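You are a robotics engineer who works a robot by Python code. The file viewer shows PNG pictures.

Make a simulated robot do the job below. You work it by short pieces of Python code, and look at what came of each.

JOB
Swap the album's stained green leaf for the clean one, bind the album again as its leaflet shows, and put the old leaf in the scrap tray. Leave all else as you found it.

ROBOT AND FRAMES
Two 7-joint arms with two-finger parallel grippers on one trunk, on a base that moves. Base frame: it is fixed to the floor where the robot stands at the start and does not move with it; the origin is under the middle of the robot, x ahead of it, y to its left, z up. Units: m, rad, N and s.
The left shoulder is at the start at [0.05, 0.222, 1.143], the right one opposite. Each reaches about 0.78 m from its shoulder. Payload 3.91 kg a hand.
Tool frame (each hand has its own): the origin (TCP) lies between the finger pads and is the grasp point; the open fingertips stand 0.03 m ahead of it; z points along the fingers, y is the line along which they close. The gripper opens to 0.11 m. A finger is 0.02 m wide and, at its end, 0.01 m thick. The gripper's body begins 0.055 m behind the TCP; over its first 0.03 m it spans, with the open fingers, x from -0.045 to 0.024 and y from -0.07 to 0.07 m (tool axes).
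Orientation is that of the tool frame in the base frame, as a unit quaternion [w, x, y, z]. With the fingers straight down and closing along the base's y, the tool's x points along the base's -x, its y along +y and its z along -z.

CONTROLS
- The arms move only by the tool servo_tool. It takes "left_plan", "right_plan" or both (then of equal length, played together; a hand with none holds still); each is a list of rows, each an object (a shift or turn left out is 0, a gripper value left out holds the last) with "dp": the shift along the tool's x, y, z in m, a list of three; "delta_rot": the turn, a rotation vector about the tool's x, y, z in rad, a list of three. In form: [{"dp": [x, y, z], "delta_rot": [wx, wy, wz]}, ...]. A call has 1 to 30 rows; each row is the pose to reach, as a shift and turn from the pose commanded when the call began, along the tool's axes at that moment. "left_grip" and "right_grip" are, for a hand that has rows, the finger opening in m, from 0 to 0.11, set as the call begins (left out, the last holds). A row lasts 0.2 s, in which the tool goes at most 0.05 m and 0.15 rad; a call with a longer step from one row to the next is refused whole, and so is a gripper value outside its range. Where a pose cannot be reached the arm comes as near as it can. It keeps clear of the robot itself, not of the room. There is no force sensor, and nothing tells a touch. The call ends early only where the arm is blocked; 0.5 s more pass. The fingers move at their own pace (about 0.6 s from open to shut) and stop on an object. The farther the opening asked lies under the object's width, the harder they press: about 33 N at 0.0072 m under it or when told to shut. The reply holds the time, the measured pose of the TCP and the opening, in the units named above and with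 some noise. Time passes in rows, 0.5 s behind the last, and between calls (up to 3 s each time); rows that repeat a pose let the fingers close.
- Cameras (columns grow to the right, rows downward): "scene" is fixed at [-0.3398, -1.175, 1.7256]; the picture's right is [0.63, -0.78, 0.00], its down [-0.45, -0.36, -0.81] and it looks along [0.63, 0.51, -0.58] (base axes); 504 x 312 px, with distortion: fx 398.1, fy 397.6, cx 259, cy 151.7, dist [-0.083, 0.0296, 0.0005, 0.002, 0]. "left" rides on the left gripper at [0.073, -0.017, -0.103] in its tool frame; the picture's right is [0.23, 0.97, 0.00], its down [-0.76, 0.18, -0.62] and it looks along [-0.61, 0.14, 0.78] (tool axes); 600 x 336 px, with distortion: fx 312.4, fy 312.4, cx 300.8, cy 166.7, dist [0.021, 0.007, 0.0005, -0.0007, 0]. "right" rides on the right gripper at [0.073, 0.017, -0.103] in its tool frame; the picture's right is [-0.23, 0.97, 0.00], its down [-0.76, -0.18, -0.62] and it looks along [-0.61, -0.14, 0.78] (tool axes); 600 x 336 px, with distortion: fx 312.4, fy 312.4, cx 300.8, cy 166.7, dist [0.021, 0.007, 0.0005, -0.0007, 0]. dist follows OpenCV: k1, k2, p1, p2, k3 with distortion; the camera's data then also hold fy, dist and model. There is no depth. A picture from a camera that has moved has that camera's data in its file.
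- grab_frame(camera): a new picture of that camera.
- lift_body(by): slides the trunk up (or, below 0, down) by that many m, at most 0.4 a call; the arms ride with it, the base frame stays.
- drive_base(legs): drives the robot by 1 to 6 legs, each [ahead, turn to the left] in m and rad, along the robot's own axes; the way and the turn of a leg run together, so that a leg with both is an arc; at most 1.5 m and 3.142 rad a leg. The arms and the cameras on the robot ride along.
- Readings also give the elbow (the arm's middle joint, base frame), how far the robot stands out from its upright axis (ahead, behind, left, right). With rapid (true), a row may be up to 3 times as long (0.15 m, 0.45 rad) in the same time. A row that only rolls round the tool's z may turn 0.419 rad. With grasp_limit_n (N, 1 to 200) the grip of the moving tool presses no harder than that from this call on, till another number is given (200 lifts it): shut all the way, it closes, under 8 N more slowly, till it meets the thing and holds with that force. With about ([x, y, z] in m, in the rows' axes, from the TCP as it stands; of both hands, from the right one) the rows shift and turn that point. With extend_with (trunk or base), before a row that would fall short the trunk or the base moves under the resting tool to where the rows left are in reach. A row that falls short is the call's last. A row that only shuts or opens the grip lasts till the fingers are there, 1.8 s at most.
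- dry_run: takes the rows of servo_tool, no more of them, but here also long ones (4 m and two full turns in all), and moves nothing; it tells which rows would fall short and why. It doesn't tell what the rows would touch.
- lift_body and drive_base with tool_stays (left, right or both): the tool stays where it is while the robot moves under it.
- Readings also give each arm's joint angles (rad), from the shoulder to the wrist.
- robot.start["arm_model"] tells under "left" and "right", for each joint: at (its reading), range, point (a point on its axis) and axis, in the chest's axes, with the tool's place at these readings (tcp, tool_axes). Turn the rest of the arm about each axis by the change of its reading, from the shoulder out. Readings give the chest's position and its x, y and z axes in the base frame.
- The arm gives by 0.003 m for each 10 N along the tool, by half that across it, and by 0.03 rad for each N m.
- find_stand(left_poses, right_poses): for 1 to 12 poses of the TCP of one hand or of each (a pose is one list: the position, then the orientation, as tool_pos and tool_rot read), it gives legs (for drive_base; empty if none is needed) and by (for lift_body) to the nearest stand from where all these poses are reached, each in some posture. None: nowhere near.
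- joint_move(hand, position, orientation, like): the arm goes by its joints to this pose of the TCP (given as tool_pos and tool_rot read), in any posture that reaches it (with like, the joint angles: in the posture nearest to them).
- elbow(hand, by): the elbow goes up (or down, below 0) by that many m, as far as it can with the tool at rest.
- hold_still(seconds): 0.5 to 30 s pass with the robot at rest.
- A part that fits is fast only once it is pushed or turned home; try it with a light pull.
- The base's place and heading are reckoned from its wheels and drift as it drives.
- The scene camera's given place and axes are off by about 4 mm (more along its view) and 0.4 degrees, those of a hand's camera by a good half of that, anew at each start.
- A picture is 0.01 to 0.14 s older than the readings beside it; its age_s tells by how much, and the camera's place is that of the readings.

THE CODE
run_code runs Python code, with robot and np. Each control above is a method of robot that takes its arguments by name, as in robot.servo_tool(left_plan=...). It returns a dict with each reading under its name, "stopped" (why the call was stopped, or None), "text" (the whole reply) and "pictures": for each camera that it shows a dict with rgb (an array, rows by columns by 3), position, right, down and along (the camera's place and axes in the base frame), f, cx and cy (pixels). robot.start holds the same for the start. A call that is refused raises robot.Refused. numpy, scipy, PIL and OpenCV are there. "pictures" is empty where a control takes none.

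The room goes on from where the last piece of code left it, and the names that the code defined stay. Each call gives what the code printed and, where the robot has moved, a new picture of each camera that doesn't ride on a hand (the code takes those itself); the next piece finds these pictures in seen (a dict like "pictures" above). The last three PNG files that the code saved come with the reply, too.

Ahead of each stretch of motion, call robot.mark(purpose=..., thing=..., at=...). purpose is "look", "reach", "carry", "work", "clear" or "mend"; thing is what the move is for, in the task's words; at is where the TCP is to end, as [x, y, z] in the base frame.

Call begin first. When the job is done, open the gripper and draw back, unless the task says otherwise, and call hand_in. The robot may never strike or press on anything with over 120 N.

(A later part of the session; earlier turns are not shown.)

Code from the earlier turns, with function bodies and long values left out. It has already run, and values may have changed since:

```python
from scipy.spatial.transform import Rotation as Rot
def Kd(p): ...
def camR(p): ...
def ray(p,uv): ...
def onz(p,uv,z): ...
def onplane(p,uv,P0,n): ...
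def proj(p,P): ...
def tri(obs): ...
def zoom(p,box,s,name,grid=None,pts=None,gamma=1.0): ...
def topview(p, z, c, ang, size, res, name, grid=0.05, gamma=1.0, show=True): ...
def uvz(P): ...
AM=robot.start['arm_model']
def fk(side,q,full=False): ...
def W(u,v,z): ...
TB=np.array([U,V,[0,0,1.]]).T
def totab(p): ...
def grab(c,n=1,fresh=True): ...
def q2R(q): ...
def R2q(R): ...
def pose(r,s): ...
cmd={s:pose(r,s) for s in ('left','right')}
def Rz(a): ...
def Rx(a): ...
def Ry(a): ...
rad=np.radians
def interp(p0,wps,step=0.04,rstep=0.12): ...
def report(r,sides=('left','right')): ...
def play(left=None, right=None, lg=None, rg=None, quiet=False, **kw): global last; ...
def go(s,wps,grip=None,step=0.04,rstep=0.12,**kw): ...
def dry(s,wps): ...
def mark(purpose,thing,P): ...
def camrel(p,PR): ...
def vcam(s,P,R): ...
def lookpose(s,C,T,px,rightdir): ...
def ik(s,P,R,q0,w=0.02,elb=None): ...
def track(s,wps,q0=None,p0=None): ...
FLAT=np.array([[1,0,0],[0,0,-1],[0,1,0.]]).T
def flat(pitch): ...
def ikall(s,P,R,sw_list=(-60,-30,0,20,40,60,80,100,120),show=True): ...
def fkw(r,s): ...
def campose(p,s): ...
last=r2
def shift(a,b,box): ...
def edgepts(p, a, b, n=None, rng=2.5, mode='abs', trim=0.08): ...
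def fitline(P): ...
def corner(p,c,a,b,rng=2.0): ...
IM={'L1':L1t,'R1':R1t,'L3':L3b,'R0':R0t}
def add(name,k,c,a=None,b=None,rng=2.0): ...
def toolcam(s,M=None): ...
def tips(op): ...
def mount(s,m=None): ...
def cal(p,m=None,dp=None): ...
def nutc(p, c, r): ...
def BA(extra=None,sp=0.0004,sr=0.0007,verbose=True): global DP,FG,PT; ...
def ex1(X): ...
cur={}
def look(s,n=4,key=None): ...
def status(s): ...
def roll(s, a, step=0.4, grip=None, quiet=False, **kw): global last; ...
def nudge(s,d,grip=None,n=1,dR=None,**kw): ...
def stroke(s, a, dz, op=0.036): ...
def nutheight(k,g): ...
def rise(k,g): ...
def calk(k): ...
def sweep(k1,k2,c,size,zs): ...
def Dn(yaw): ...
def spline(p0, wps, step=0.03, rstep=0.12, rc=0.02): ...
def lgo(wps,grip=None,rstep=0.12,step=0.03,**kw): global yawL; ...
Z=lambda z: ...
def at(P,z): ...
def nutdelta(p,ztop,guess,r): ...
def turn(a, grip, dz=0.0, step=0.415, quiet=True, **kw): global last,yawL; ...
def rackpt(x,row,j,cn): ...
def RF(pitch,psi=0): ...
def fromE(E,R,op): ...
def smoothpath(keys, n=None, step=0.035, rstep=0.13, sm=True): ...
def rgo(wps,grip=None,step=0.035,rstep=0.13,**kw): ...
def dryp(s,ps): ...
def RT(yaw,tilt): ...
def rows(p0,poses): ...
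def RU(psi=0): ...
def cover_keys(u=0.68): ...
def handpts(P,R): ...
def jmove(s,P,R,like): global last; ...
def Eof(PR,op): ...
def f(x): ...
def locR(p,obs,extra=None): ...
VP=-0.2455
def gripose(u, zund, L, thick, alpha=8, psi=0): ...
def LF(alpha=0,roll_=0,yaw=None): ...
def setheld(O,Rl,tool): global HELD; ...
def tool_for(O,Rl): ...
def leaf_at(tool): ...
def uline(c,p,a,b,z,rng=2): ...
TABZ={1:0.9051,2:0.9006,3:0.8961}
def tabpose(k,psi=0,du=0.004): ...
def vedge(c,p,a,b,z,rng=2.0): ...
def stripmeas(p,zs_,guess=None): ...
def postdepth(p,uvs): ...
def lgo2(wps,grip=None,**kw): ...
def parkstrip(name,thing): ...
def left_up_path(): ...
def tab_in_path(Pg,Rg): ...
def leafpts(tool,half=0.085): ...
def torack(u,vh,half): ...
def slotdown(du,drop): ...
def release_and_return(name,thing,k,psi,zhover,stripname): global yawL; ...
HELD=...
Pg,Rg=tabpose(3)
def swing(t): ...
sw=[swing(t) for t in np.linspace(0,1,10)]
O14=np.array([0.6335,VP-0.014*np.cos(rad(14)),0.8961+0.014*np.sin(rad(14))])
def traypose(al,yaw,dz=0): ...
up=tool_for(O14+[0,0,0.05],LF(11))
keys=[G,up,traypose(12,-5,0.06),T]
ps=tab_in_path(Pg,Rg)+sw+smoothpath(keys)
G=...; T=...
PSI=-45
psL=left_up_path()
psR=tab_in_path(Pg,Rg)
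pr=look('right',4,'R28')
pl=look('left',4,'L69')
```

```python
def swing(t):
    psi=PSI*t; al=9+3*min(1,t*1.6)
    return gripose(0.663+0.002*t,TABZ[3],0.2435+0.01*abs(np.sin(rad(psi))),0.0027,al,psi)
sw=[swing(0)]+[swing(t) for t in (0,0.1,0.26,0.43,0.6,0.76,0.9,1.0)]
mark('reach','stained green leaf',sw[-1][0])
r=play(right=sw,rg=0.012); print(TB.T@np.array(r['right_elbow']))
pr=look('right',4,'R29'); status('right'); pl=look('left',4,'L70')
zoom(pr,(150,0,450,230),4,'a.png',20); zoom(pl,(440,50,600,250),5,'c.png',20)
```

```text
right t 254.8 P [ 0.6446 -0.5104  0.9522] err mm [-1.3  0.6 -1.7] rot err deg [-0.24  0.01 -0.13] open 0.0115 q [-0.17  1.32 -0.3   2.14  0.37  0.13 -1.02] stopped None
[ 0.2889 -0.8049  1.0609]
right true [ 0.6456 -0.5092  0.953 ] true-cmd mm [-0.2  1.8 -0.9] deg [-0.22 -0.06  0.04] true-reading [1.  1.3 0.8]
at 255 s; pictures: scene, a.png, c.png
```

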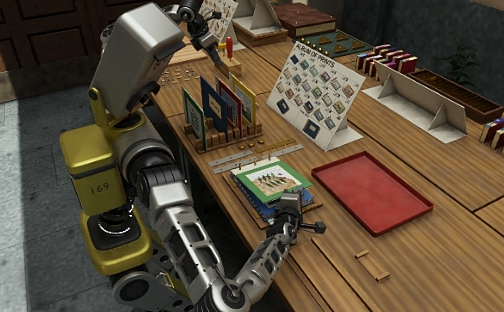

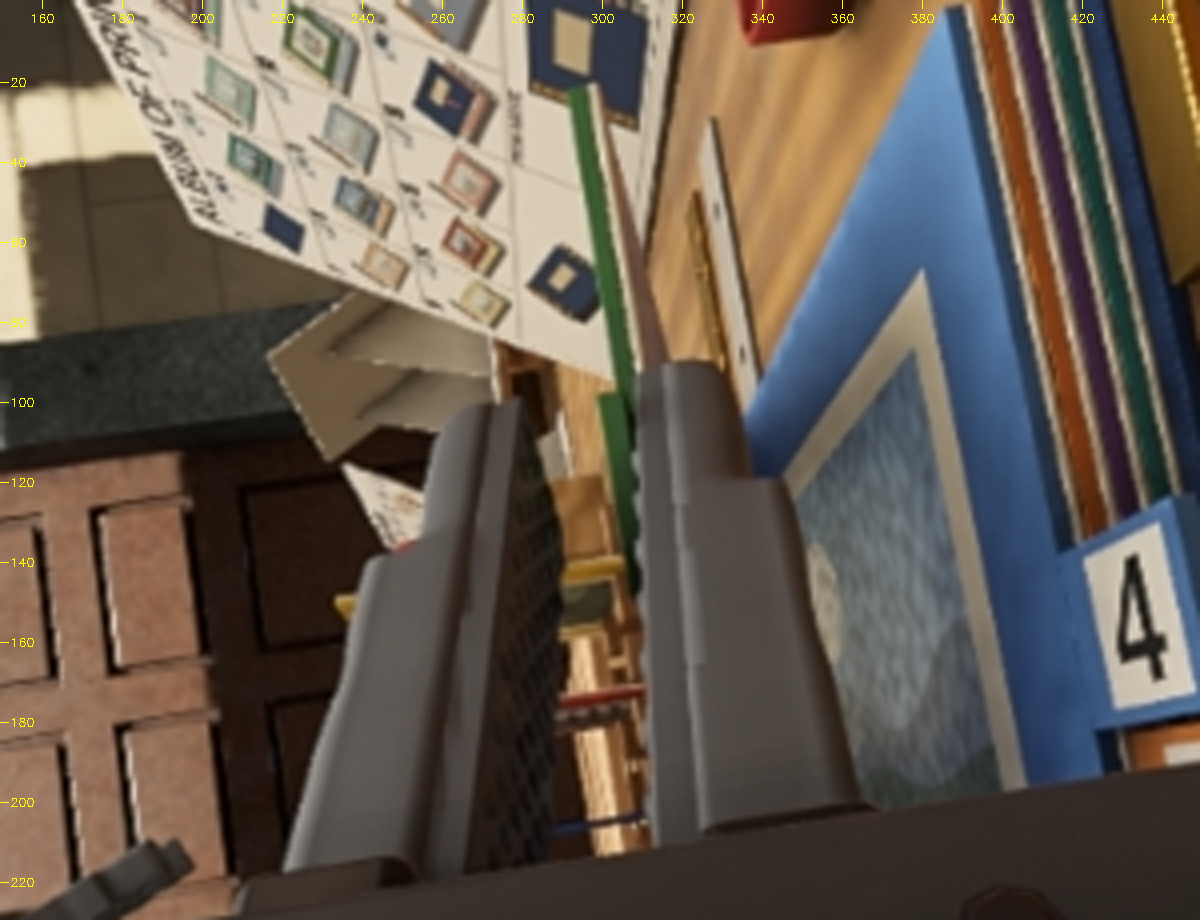

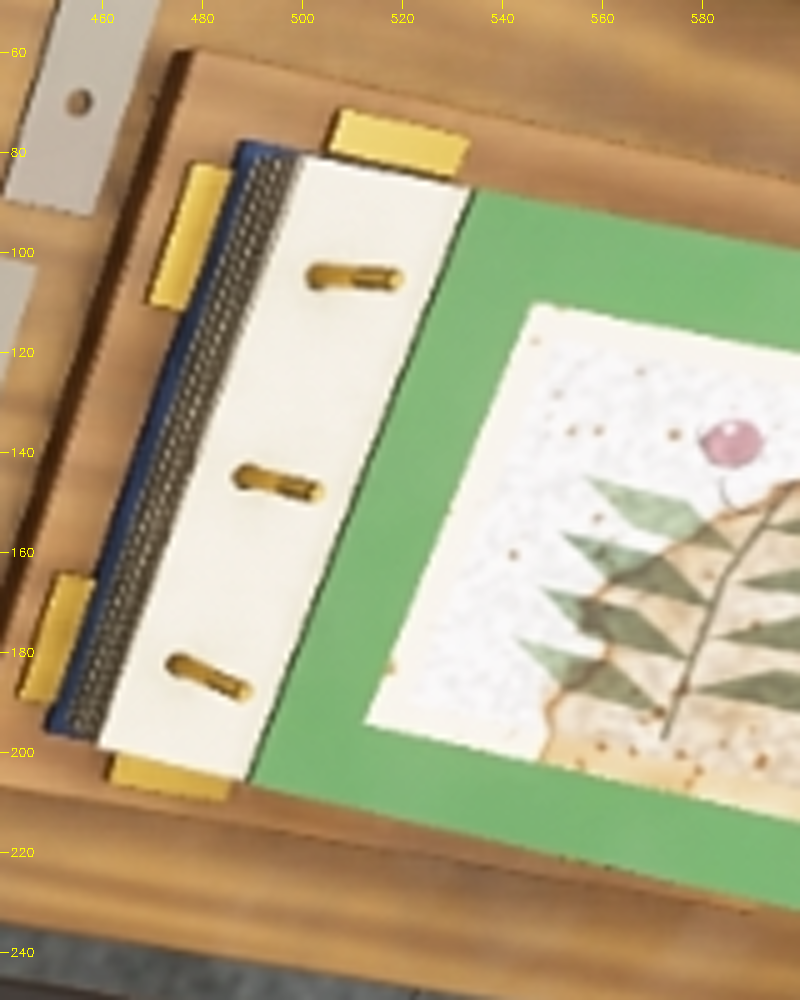

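```python
r=play(right=[cmd['right']],rg=0.0)
pr=look('right',4,'R30'); status('right'); pl=look('left',4,'L71')
zoom(pr,(150,0,450,230),4,'a.png',20); zoom(pl,(440,50,600,250),5,'c.png',20)
O12=np.array([0.6335,VP-0.014*np.cos(rad(12)),0.8961+0.014*np.sin(rad(12))]); setheld(O12,LF(12),cmd['right'])
P,R=cmd['right']; T=traypose(18,-8)
keys=[cmd['right'],(P+[0,0,0.012],R,0.006),(P+[0,0,0.05],R,0.011),traypose(11,-8,0.055),traypose(18,-8,0.004)+(0.012,)]
dryp('right',smoothpath(keys)); print(leafpts(T),handpts(*T)[:8,2])
```

```text
right t 255.4 P [ 0.6447 -0.5106  0.9527] err mm [-1.1  0.4 -1.2] rot err deg [-0.24  0.01 -0.13] open 0.0025 q [-0.17  1.32 -0.3   2.14  0.36  0.13 -1.01] stopped None
right true [ 0.6457 -0.5092  0.9535] true-cmd mm [-0.2  1.7 -0.4] deg [-0.18  0.02  0.02] true-reading [1.  1.3 0.8]
17 every row is in reach
[[ 0.8554 -0.3694  0.866 ]
 [ 0.8236 -0.5959  0.9403]
 [ 1.0238 -0.3931  0.866 ]
 [ 0.9919 -0.6196  0.9403]] [1.02   1.0266 0.8869 0.8934 1.0351 1.0417 0.902  0.9085]
at 255 s; pictures: scene, a.png, c.png
```

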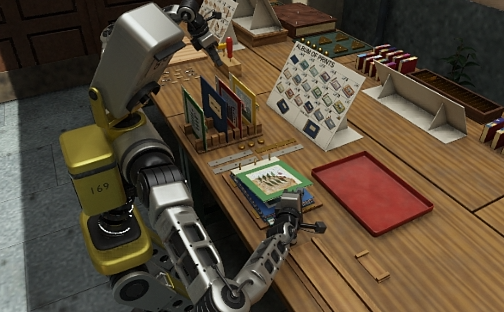

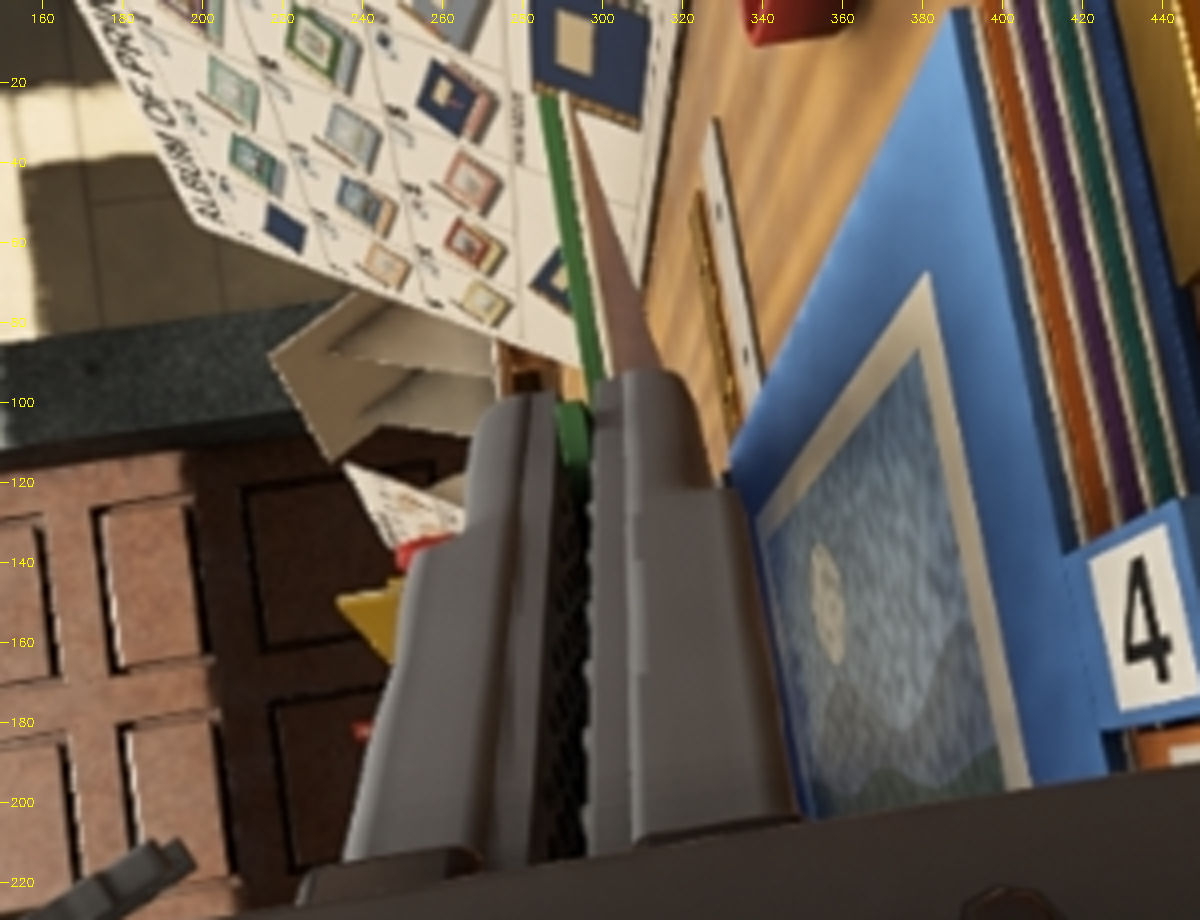

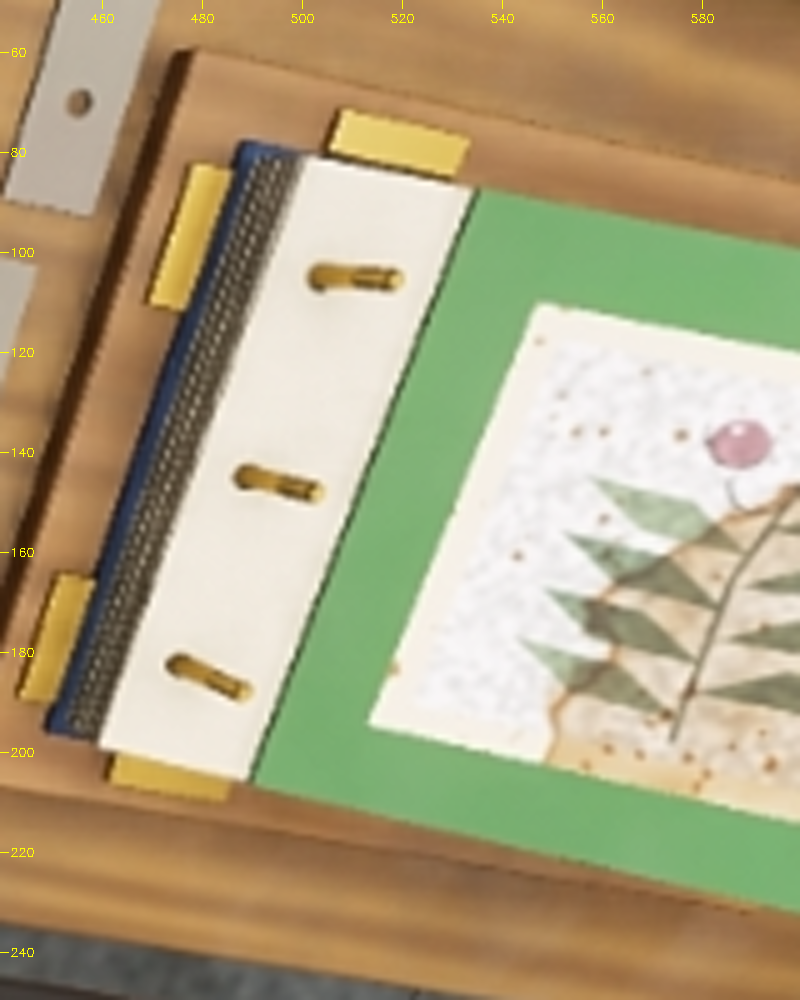

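```python
P,R=cmd['right']; P=P+[-0.0003,0.0006,0]
mark('carry','stained green leaf',T[0])
go('right',[(P+[0,0,0.012],R,0.006),(P+[0,0,0.05],R,0.01)])
pr=look('right',4,'R31'); status('right'); pl=look('left',4,'L72')
zoom(pr,(150,0,450,230),4,'a.png',20); zoom(pl,(440,50,600,250),5,'c.png',20)
```

```text
right t 257.3 P [ 0.6456 -0.5098  1.0017] err mm [ 0.   0.6 -2.2] rot err deg [-0.04  0.25  0.14] open 0.0025 q [-0.29  1.43 -0.09  2.22  0.45  0.09 -0.95] stopped None
right true [ 0.6455 -0.5091  1.0028] true-cmd mm [-0.1  1.3 -1.1] deg [0.08 0.14 0.17] true-reading [-0.2  0.6  1.1]
at 257 s; pictures: scene, a.png, c.png
```

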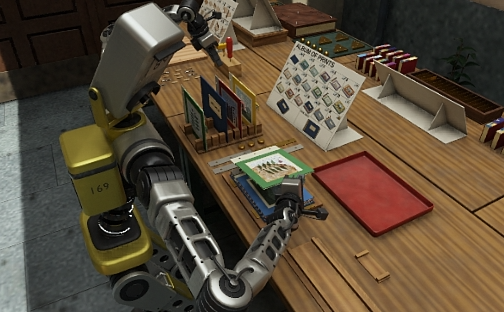

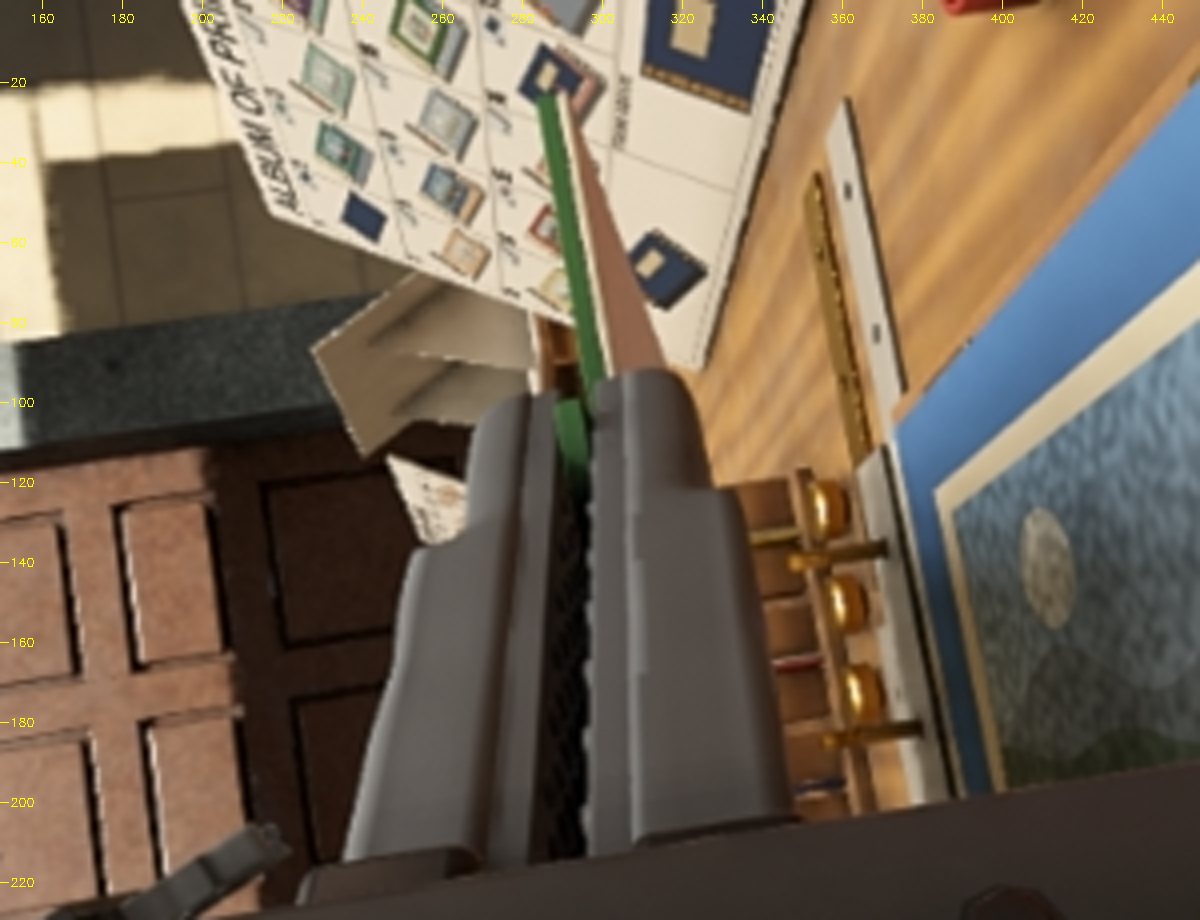

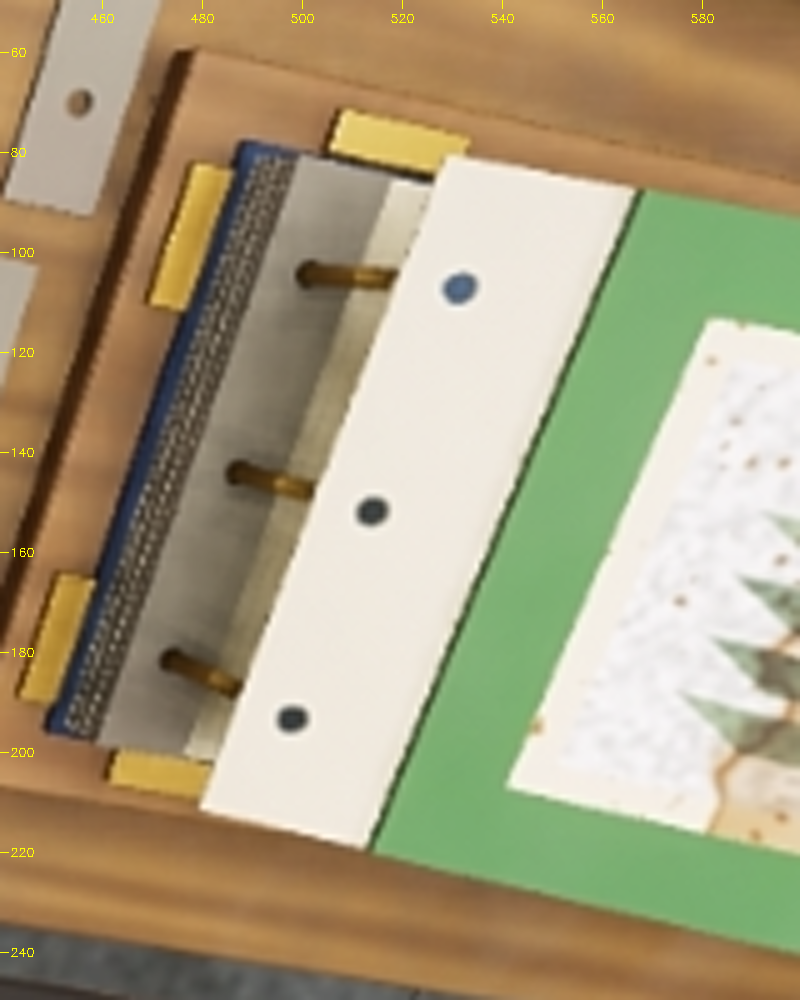

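```python
k1=traypose(13,-8,0.062); k2=traypose(17,-8,0.026)
mid=((cmd['right'][0]*0.2+k1[0]*0.8),k1[1])
rgo([mid,k2+(0.02,)],step=0.03,rstep=0.08)
pr=look('right',4,'R32'); status('right'); ps_=grab('scene',4)
c=cal(pr)
rim=[(0.815,-0.356,0.881),(1.045,-0.356,0.881),(1.045,-0.677,0.881),(0.815,-0.677,0.881),(1.045,-0.356,0.864),(1.045,-0.5,0.864),(1.045,-0.5,0.881),(0.93,-0.356,0.881),(0.93,-0.356,0.864),(1.045,-0.6,0.864)]
zoom(pr,(0,0,600,336),2,'a.png',40,pts=proj(c,rim))
lp=leafpts(cur['right']); print(lp)
zoom(ps_,(290,125,450,250),7,'b.png',10,pts=proj(ps_,lp))
```

```text
right t 260.4 P [ 0.9169 -0.6386  0.9709] err mm [ 3.1  1.1 -1.9] rot err deg [ 0.13 -0.32  0.09] open 0.0025 q [ 1.18  0.8  -1.27  0.72 -0.28  0.67 -0.26] stopped None
elbow [ 0.4884 -0.712   1.0687]
right true [ 0.9159 -0.6371  0.9714] true-cmd mm [ 2.1  2.6 -1.3] deg [ 0.25 -0.24  0.22] true-reading [-1.   1.5  0.5]
[[ 0.8569 -0.3667  0.8916]
 [ 0.8254 -0.5949  0.9608]
 [ 1.0253 -0.3897  0.8922]
 [ 0.9939 -0.6179  0.9614]]
at 260 s; pictures: scene, a.png, b.png
```

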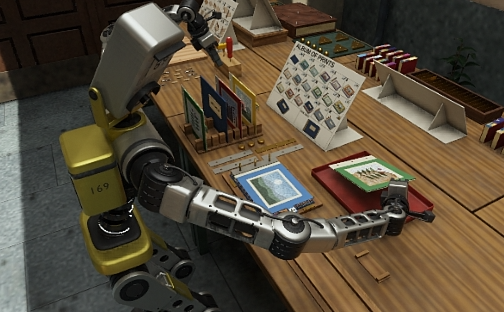

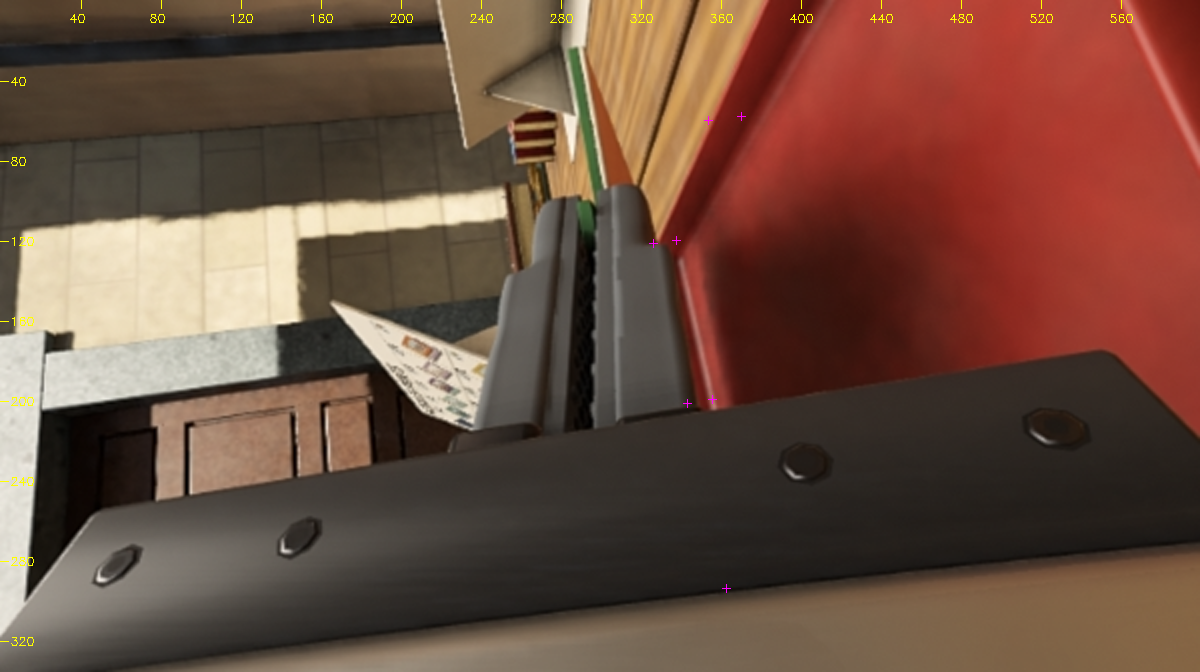

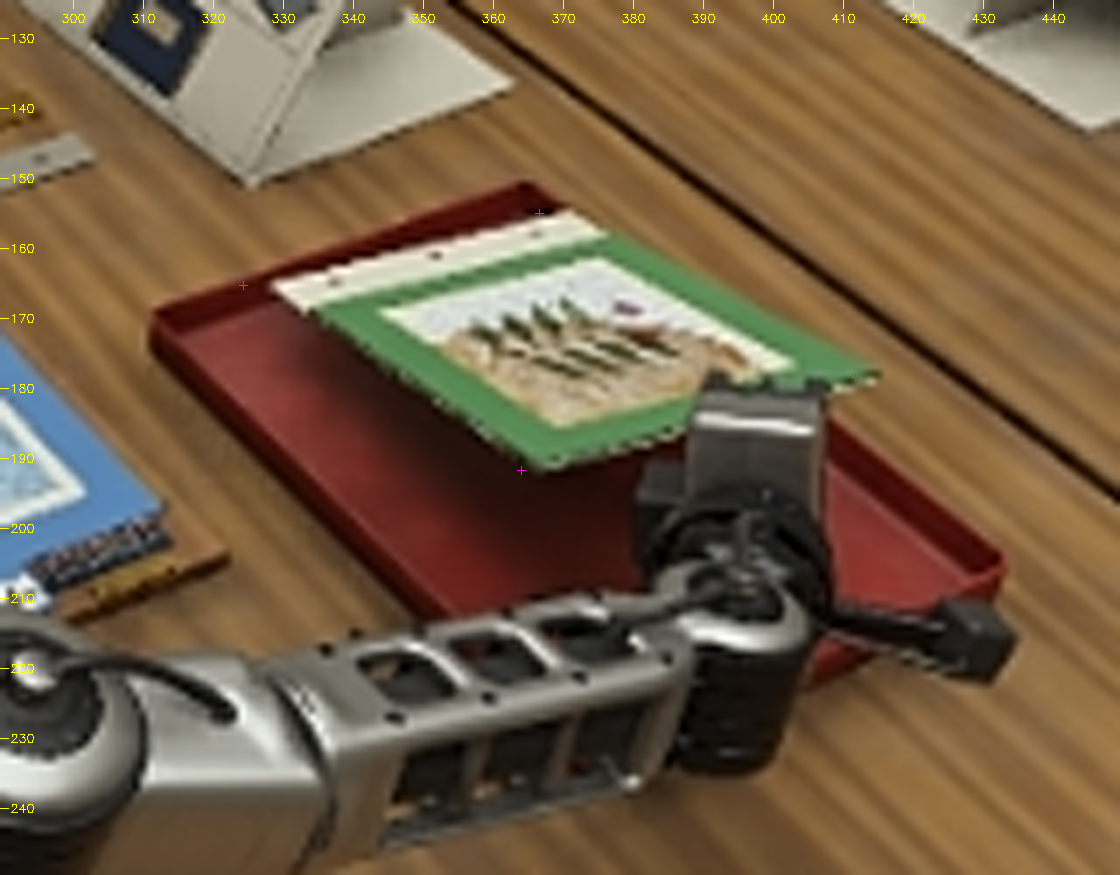

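```python
p=IM['R32']; c=cal(p)
zoom(p,(300,0,600,220),4,'a.png',20,gamma=0.7)
for z in (0.863,0.866):
    print(z,'floor far',[onz(c,q,z) for q in [(414,0),(378,58),(345,112)]],'floor right',[onz(c,q,z) for q in [(559,0),(598,85)]],'left',[onz(c,q,z) for q in [(341,130),(357,198)]])
print('rim far',[onz(c,q,0.881) for q in [(378,0),(350,62),(329,115)]])
```

```text
0.863 floor far [array([ 1.0325, -0.5842,  0.863 ]), array([ 1.0358, -0.5128,  0.863 ]), array([ 1.0407, -0.39  ,  0.863 ])] floor right [array([ 0.9546, -0.6642,  0.863 ]), array([ 0.9169, -0.6641,  0.863 ])] left [array([ 1.0291, -0.3568,  0.863 ]), array([ 0.9307, -0.3603,  0.863 ])]
0.866 floor far [array([ 1.0288, -0.5883,  0.866 ]), array([ 1.0321, -0.5186,  0.866 ]), array([ 1.0368, -0.3986,  0.866 ])] floor right [array([ 0.9528, -0.6664,  0.866 ]), array([ 0.916 , -0.6662,  0.866 ])] left [array([ 1.0255, -0.3661,  0.866 ]), array([ 0.9295, -0.3696,  0.866 ])]
rim far [array([ 1.0475, -0.5701,  0.881 ]), array([ 1.0493, -0.4897,  0.881 ]), array([ 1.0453, -0.376 ,  0.881 ])]
at 260 s; pictures: a.png
```

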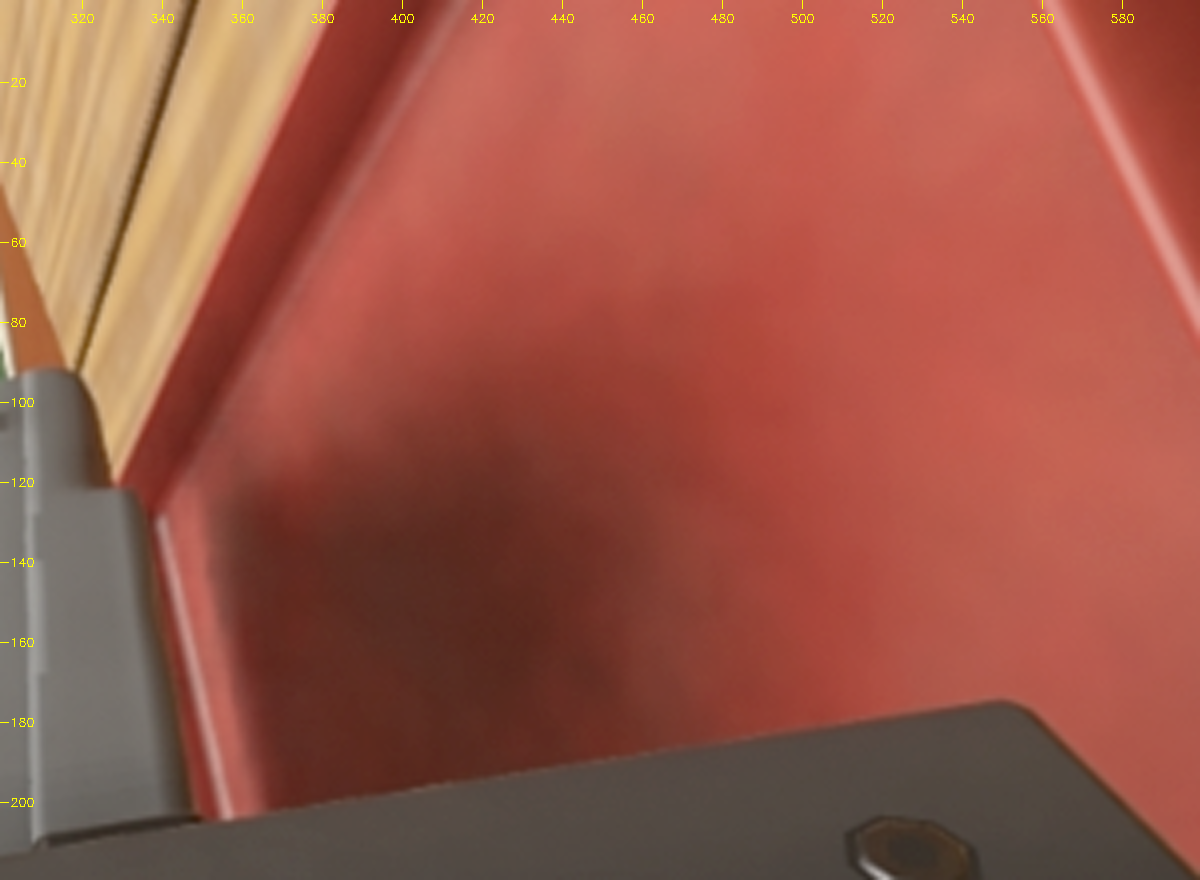

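```python
def traypose(al,yaw,dz=0):
    Rl=LF(al,0,rad(yaw)); S=np.array([0.918,-0.51,0.8658+dz])+Rz(rad(yaw))@np.array([0,0.13,0])
    return tool_for(S-Rl[:,1]*0.014,Rl)
T=traypose(20,-8,0.001)
S0=np.array([0.918,-0.51,0.8658])+Rz(rad(-8))@np.array([0,0.13,0])
def Cpt(al): return S0+LF(al,0,rad(-8))@np.array([0.013,-0.268,0])
Rf=Rz(rad(-85))@Rx(-rad(50))@FLAT
op=0.05
def cpose(al,R): return Cpt(al)-R@np.array([0,op/2,0.004]),R
R0=T[1]; rv=Rot.from_matrix(Rf@R0.T).as_rotvec(); print(np.degrees(np.linalg.norm(rv)))
print(T[0]+R0@np.array([0,op/2,0.004]),Cpt(15))
Rm=Rz(rad(-66))@Rx(-rad(36))@FLAT
rel=smoothpath([T,cpose(11.5,Rm),cpose(6,Rf)],rstep=0.11)
for P,R in rel[::2]+[rel[-1]]:
    tip=P+R@np.array([0,op/2+0.01,0.03]); H=handpts(P,R)
    print(P,'tip low',tip,'body low',H[:8][np.argsort(H[:8,2])[:2]].round(3).tolist())
dryp('right',[T]+rel); ikall('right',*rel[-1],sw_list=(60,80))
```

```text
53.356430618534745
[ 0.9129 -0.6414  0.9366] [ 0.9129 -0.6394  0.9352]
[ 0.9121 -0.6355  0.9592] tip low [ 0.9326 -0.6311  0.9181] body low [[0.835, -0.654, 0.899], [0.811, -0.67, 0.907]]
[ 0.9168 -0.6368  0.9516] tip low [ 0.9302 -0.6343  0.9075] body low [[0.828, -0.645, 0.906], [0.865, -0.703, 0.914]]
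[ 0.9215 -0.6381  0.944 ] tip low [ 0.9272 -0.6365  0.8982] body low [[0.826, -0.635, 0.915], [0.856, -0.697, 0.916]]
[ 0.9249 -0.6411  0.9313] tip low [ 0.9244 -0.6408  0.8852] body low [[0.848, -0.69, 0.914], [0.828, -0.624, 0.915]]
[ 0.9277 -0.6447  0.9165] tip low [ 0.9216 -0.6453  0.8709] body low [[0.843, -0.68, 0.911], [0.834, -0.611, 0.911]]
[ 0.9284 -0.6456  0.9129] tip low [ 0.9209 -0.6462  0.8675] body low [[0.836, -0.608, 0.91], [0.842, -0.677, 0.91]]
11 every row is in reach
pose [ 0.9284 -0.6456  0.9129] wrist dist 0.561
  sw 60 [ 1.18  0.59 -0.9   0.74] [array([-2.1 ,  0.91,  1.55]), array([ 1.04, -0.91, -1.59])] elbow [ 0.52 -0.66  1.06]
  sw 80 [ 1.31  0.64 -1.31  0.74] [array([-1.82,  0.79,  1.62]), array([ 1.32, -0.8 , -1.52])] elbow [ 0.52 -0.67  1.09]
at 260 s; pictures: scene
```

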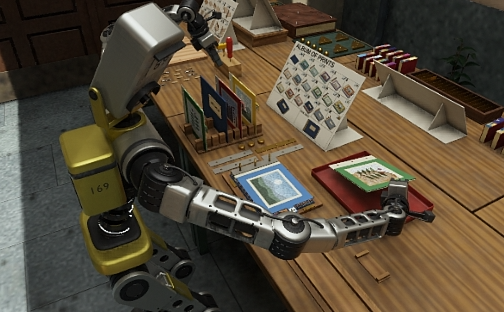

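```python
go('right',[T],step=0.008)
rel=smoothpath([T,cpose(11.5,Rm),cpose(6.5,Rf)],rstep=0.11)
mark('carry','stained green leaf',rel[-1][0])
play(right=[T]+rel,rg=0.05)
pr=look('right',4,'R33'); status('right'); ps_=grab('scene',4)
zoom(pr,(0,0,600,336),2,'a.png',40); zoom(ps_,(290,125,450,250),7,'b.png',10)
```

```text
right t 261.1 P [ 0.9123 -0.6346  0.9605] err mm [ 1.4  0.6 -0.5] rot err deg [0.35 0.16 0.02] open 0.0025 q [ 1.18  0.83 -1.3   0.78 -0.31  0.62 -0.25] stopped None
right t 264.2 P [ 0.928  -0.6447  0.9152] err mm [-0.5  0.6 -0.1] rot err deg [0.27 0.21 0.01] open 0.0499 q [ 1.67  0.56 -2.35  0.73 -0.88  0.49  1.5 ] stopped None
right true [ 0.9289 -0.6448  0.9157] true-cmd mm [0.5 0.5 0.5] deg [0.19 0.12 0.11] true-reading [ 0.9 -0.1  0.5]
at 264 s; pictures: scene, a.png, b.png
```

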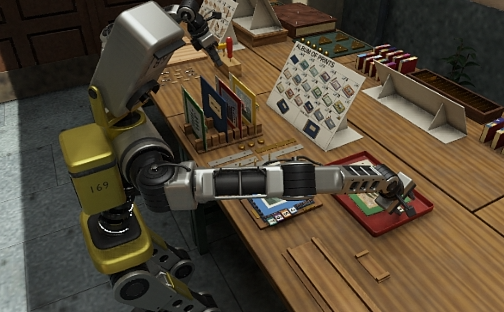

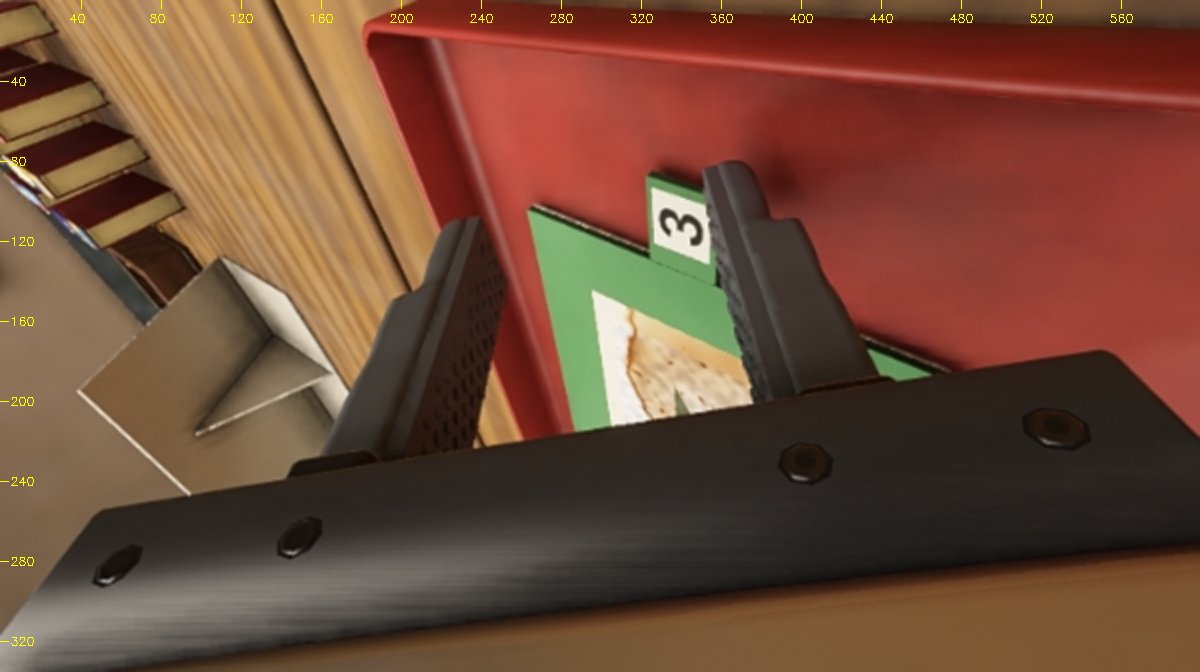

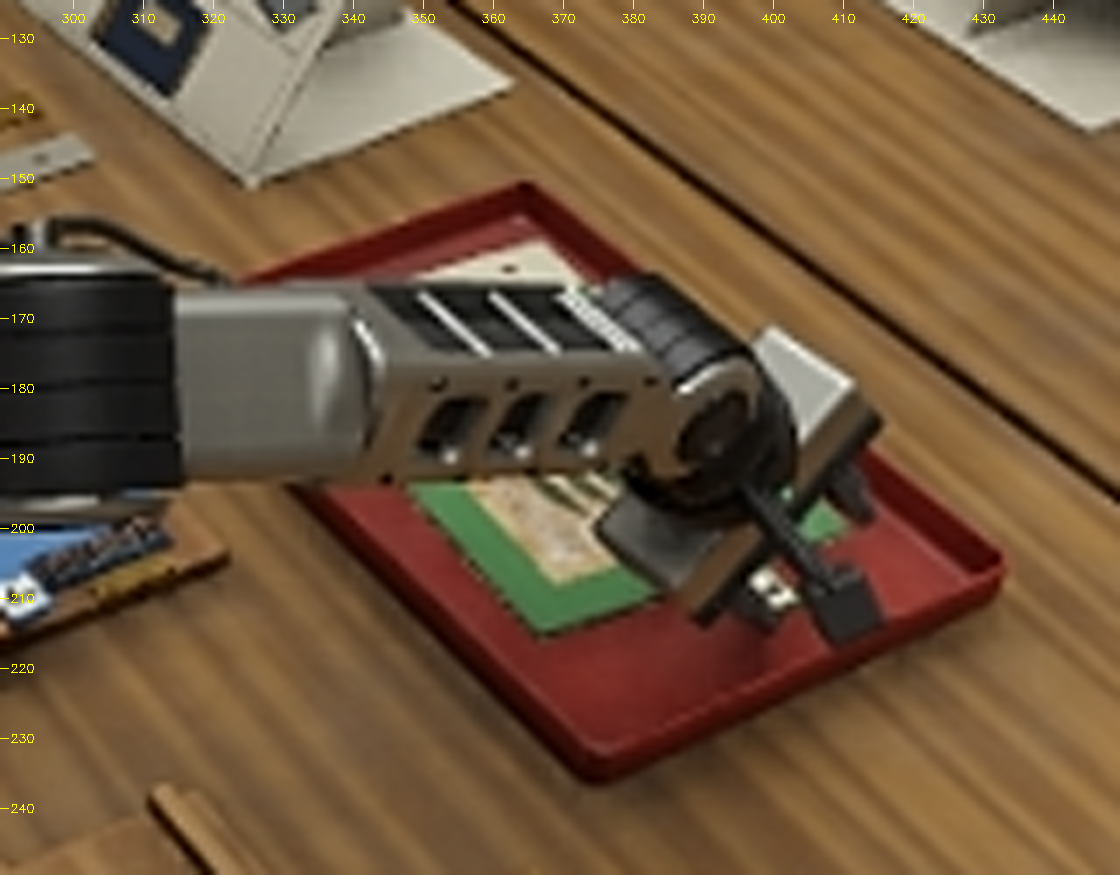

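```python
print(TB.T@np.array(last['right_elbow']))
def greenpose(psi,u=0.527,vfore=-0.074,ztab=0.981,gap=0.003,du=0.002):
    R=RU(psi); tip=np.array([u,vfore-gap-0.01*abs(np.sin(rad(psi))),ztab+du]); return tip-R[:,2]*0.03,R
for psi in (0,15,25): ikall('right',*greenpose(psi),sw_list=(40,60,80,100,120))
Pq,Rq=greenpose(15); P,R=cmd['right']
keys=[cmd['right'],(P-R[:,2]*0.045+[0,0,0.005],R,0.02),((0.76,-0.56,1.05),LF(15,15)@Rz(rad(-35))@FLAT),((0.58,-0.33,1.07),LF(4,65)@Rz(rad(8))@FLAT),(Pq-Rq[:,2]*0.09,Rq),(Pq-Rq[:,2]*0.045,Rq,0.02)]
psR=smoothpath(keys,step=0.04); dryp('right',psR)
for k in keys[2:4]: ikall('right',*k[:2],sw_list=(60,80,100,120))
```

```text
[ 0.5356 -0.6536  1.1603]
pose [ 0.5271 -0.107   0.983 ] wrist dist 0.377
  sw 40 [ 0.59  0.23 -1.11  1.88] [array([-1.77,  0.43, -0.66]), array([ 1.37, -0.43,  2.48])] elbow [ 0.44 -0.56  0.9 ]
  sw 60 [ 0.86  0.31 -1.39  1.88] [array([-1.76,  0.14, -0.47]), array([ 1.38, -0.14,  2.67])] elbow [ 0.49 -0.58  0.96]
  sw 80 [ 1.16  0.32 -1.7   1.88] [array([-1.38, -0.14, -0.64]), array([1.76, 0.14, 2.5 ])] elbow [ 0.54 -0.58  1.02]
  sw 100 [ 1.43  0.24 -1.99  1.88] [array([-1.37, -0.42, -0.44]), array([1.77, 0.42, 2.7 ])] elbow [ 0.56 -0.56  1.1 ]
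  sw 120 [ 1.67  0.1  -2.24  1.88] [array([-1.28, -0.7 , -0.32]), array([1.86, 0.7 , 2.83])] elbow [ 0.57 -0.52  1.16]
pose [ 0.5271 -0.1086  0.9908] wrist dist 0.36
  sw 40 [ 0.68  0.18 -1.06  1.96] [array([-2.1 ,  0.77, -0.25]), array([ 1.04, -0.77,  2.89])] elbow [ 0.46 -0.55  0.92]
  sw 60 [ 0.95  0.28 -1.32  1.96] [array([-2.11,  0.51, -0.  ])] elbow [ 0.51 -0.57  0.98]
  sw 80 [ 1.25  0.31 -1.61  1.96] [array([-2.37,  0.28,  0.48]), array([ 0.77, -0.28, -2.67])] elbow [ 0.55 -0.58  1.05]
  sw 100 [ 1.54  0.26 -1.9   1.96] [array([-0.33, -0.19, -1.35]), array([2.81, 0.19, 1.79])] elbow [ 0.56 -0.56  1.13]
  sw 120 [ 1.8   0.13 -2.15  1.96] [array([-0.95, -0.39, -0.5 ]), array([2.19, 0.39, 2.64])] elbow [ 0.56 -0.53  1.2 ]
pose [ 0.5271 -0.1084  0.9957] wrist dist 0.359
  sw 40 [ 0.75  0.12 -1.03  1.96] [array([-2.16,  1.01, -0.13])] elbow [ 0.48 -0.53  0.93]
  sw 60 [ 1.02  0.23 -1.28  1.96] [array([-2.1 ,  0.76,  0.07])] elbow [ 0.52 -0.56  0.99]
  sw 80 [ 1.31  0.27 -1.56  1.96] [array([-2.12,  0.5 ,  0.32]), array([ 1.02, -0.5 , -2.82])] elbow [ 0.55 -0.57  1.07]
  sw 100 [ 1.6   0.24 -1.83  1.96] [array([-2.39,  0.27,  0.82]), array([ 0.75, -0.27, -2.32])] elbow [ 0.57 -0.56  1.15]
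  sw 120 [ 1.87  0.13 -2.08  1.96] [array([-0.38, -0.2 , -0.97]), array([2.76, 0.2 , 2.17])] elbow [ 0.56 -0.53  1.22]
28 every row is in reach
pose [ 0.76 -0.56  1.05] wrist dist 0.43
  sw 60 [ 0.44  1.   -0.27  1.63] [array([-0.87,  0.73,  0.06])] elbow [ 0.37 -0.76  1.  ]
  sw 80 [ 0.72  1.22 -0.77  1.63] [array([-0.36,  0.58, -0.28]), array([ 2.78, -0.58,  2.86])] elbow [ 0.37 -0.79  1.07]
  sw 100 [ 1.53  1.3  -1.79  1.63] [array([ 0.28,  0.57, -0.76]), array([-2.86, -0.57,  2.38])] elbow [ 0.38 -0.8   1.13]
  sw 120 [-1.01  1.99  0.54  1.63] [array([ 0.82,  0.7 , -1.13]), array([-2.32, -0.7 ,  2.01])] elbow [ 0.4  -0.78  1.2 ]
pose [ 0.58 -0.33  1.07] wrist dist 0.315
  sw 60 [ 0.68  0.87 -0.67  2.15] [array([-1.09,  0.79, -0.36]), array([ 2.06, -0.79,  2.78])] elbow [ 0.42 -0.73  1.  ]
  sw 80 [ 1.11  1.06 -1.2   2.15] [array([-0.67,  0.55, -0.68]), array([ 2.47, -0.55,  2.46])] elbow [ 0.43 -0.76  1.08]
  sw 100 [ 1.73  1.06 -1.92  2.15] [array([ 0.05,  0.45, -1.31])] elbow [ 0.44 -0.76  1.16]
  sw 120 [ 2.17  0.88 -2.46  2.15] [array([ 0.73,  0.57, -1.91]), array([-2.41, -0.57,  1.23])] elbow [ 0.45 -0.73  1.24]
at 264 s; pictures: scene
```

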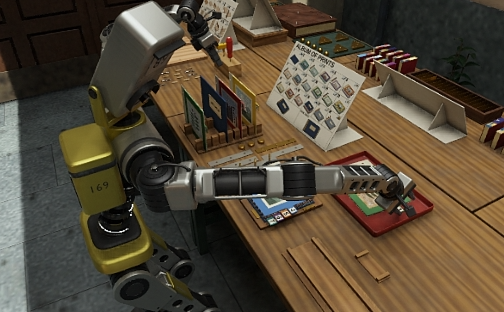

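```python
P,R=cmd['right']
k1=((0.83,-0.60,1.03),LF(13,5)@Rz(rad(-42))@FLAT)
mark('clear','stained green leaf',k1[0])
rgo([(P-R[:,2]*0.04+[0,0,0.003],R,0.02),k1],grip=0.03)
```

```text
right t 267.1 P [ 0.83   -0.6025  1.0296] err mm [-0.  -2.5 -0.4] rot err deg [0.02 0.03 0.02] open 0.0302 q [ 0.97  1.08 -0.99  1.28 -0.39  0.66 -0.15] stopped None
elbow [ 0.4126 -0.7678  1.0678]
at 267 s; pictures: scene
```

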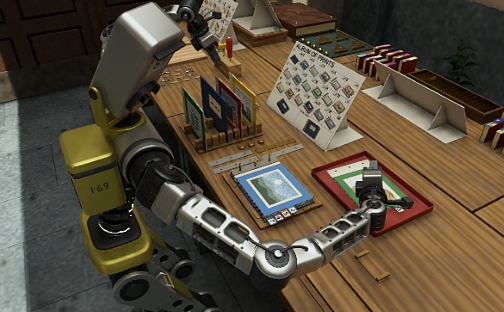

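```python
Pq,Rq=greenpose(18,du=0.004)
keys=[((0.70,-0.49,1.06),LF(10,30)@Rz(rad(-15))@FLAT),((0.57,-0.32,1.07),LF(4,68)@Rz(rad(12))@FLAT),(Pq-Rq[:,2]*0.085,Rq),(Pq-Rq[:,2]*0.045,Rq,0.02)]
mark('reach','clean green leaf',Pq)
rgo(keys,step=0.04)
pr=look('right',4,'R34'); status('right'); pl=look('left',4,'L73')
zoom(pr,(0,0,600,336),2,'a.png',40); zoom(pl,(0,0,600,336),2,'c.png',40)
```

```text
right t 271.0 P [ 0.5249 -0.1521  1.0079] err mm [-2.5 -0.7 -0.3] rot err deg [ 0.02  0.43 -0.03] open 0.0302 q [ 1.13  0.45 -1.42  2.09 -2.06  0.47  0.13] stopped None
elbow [ 0.5271 -0.6223  1.0323]
right true [ 0.5259 -0.1529  1.0071] true-cmd mm [-1.4 -1.5 -1.1] deg [0.11 0.33 0.02] true-reading [ 1.  -0.8 -0.8]
at 271 s; pictures: scene, a.png, c.png
```

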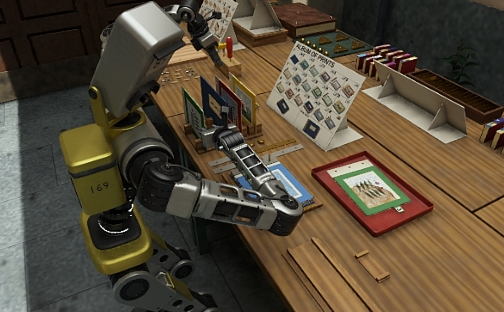

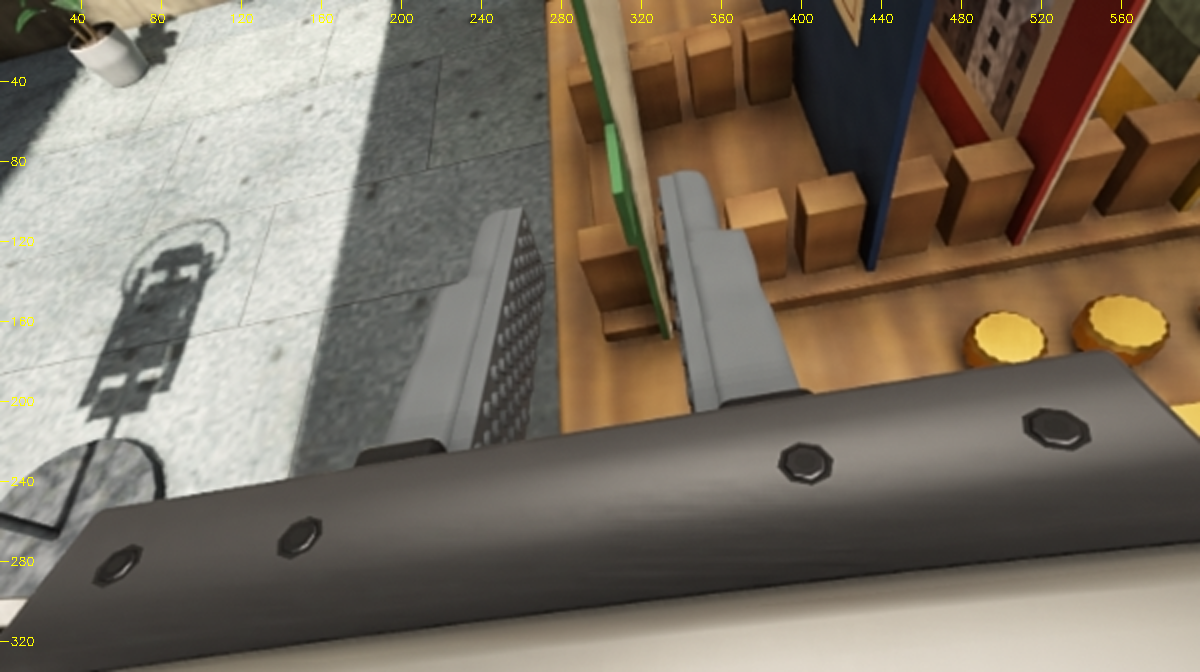

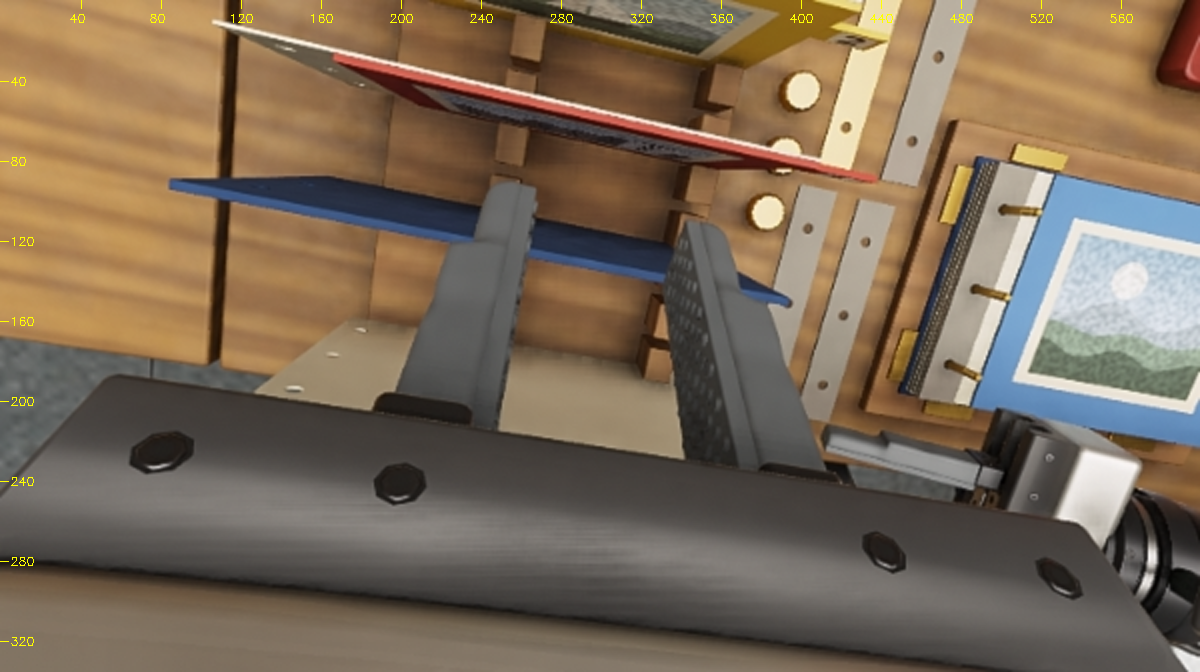

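```python
p=IM['R34']; c=cal(p)
zoom(p,(275,40,355,180),8,'a.png',10)
zoom(IM['R28'],(215,35,315,115),10,'b.png',10)
zoom(IM['L73'],(130,140,230,210),10,'c.png',10)
print(onz(c,(333,168.3),0.870))
```

```text
[ 0.5305 -0.0752  0.87  ]
at 271 s; pictures: a.png, b.png, c.png
```

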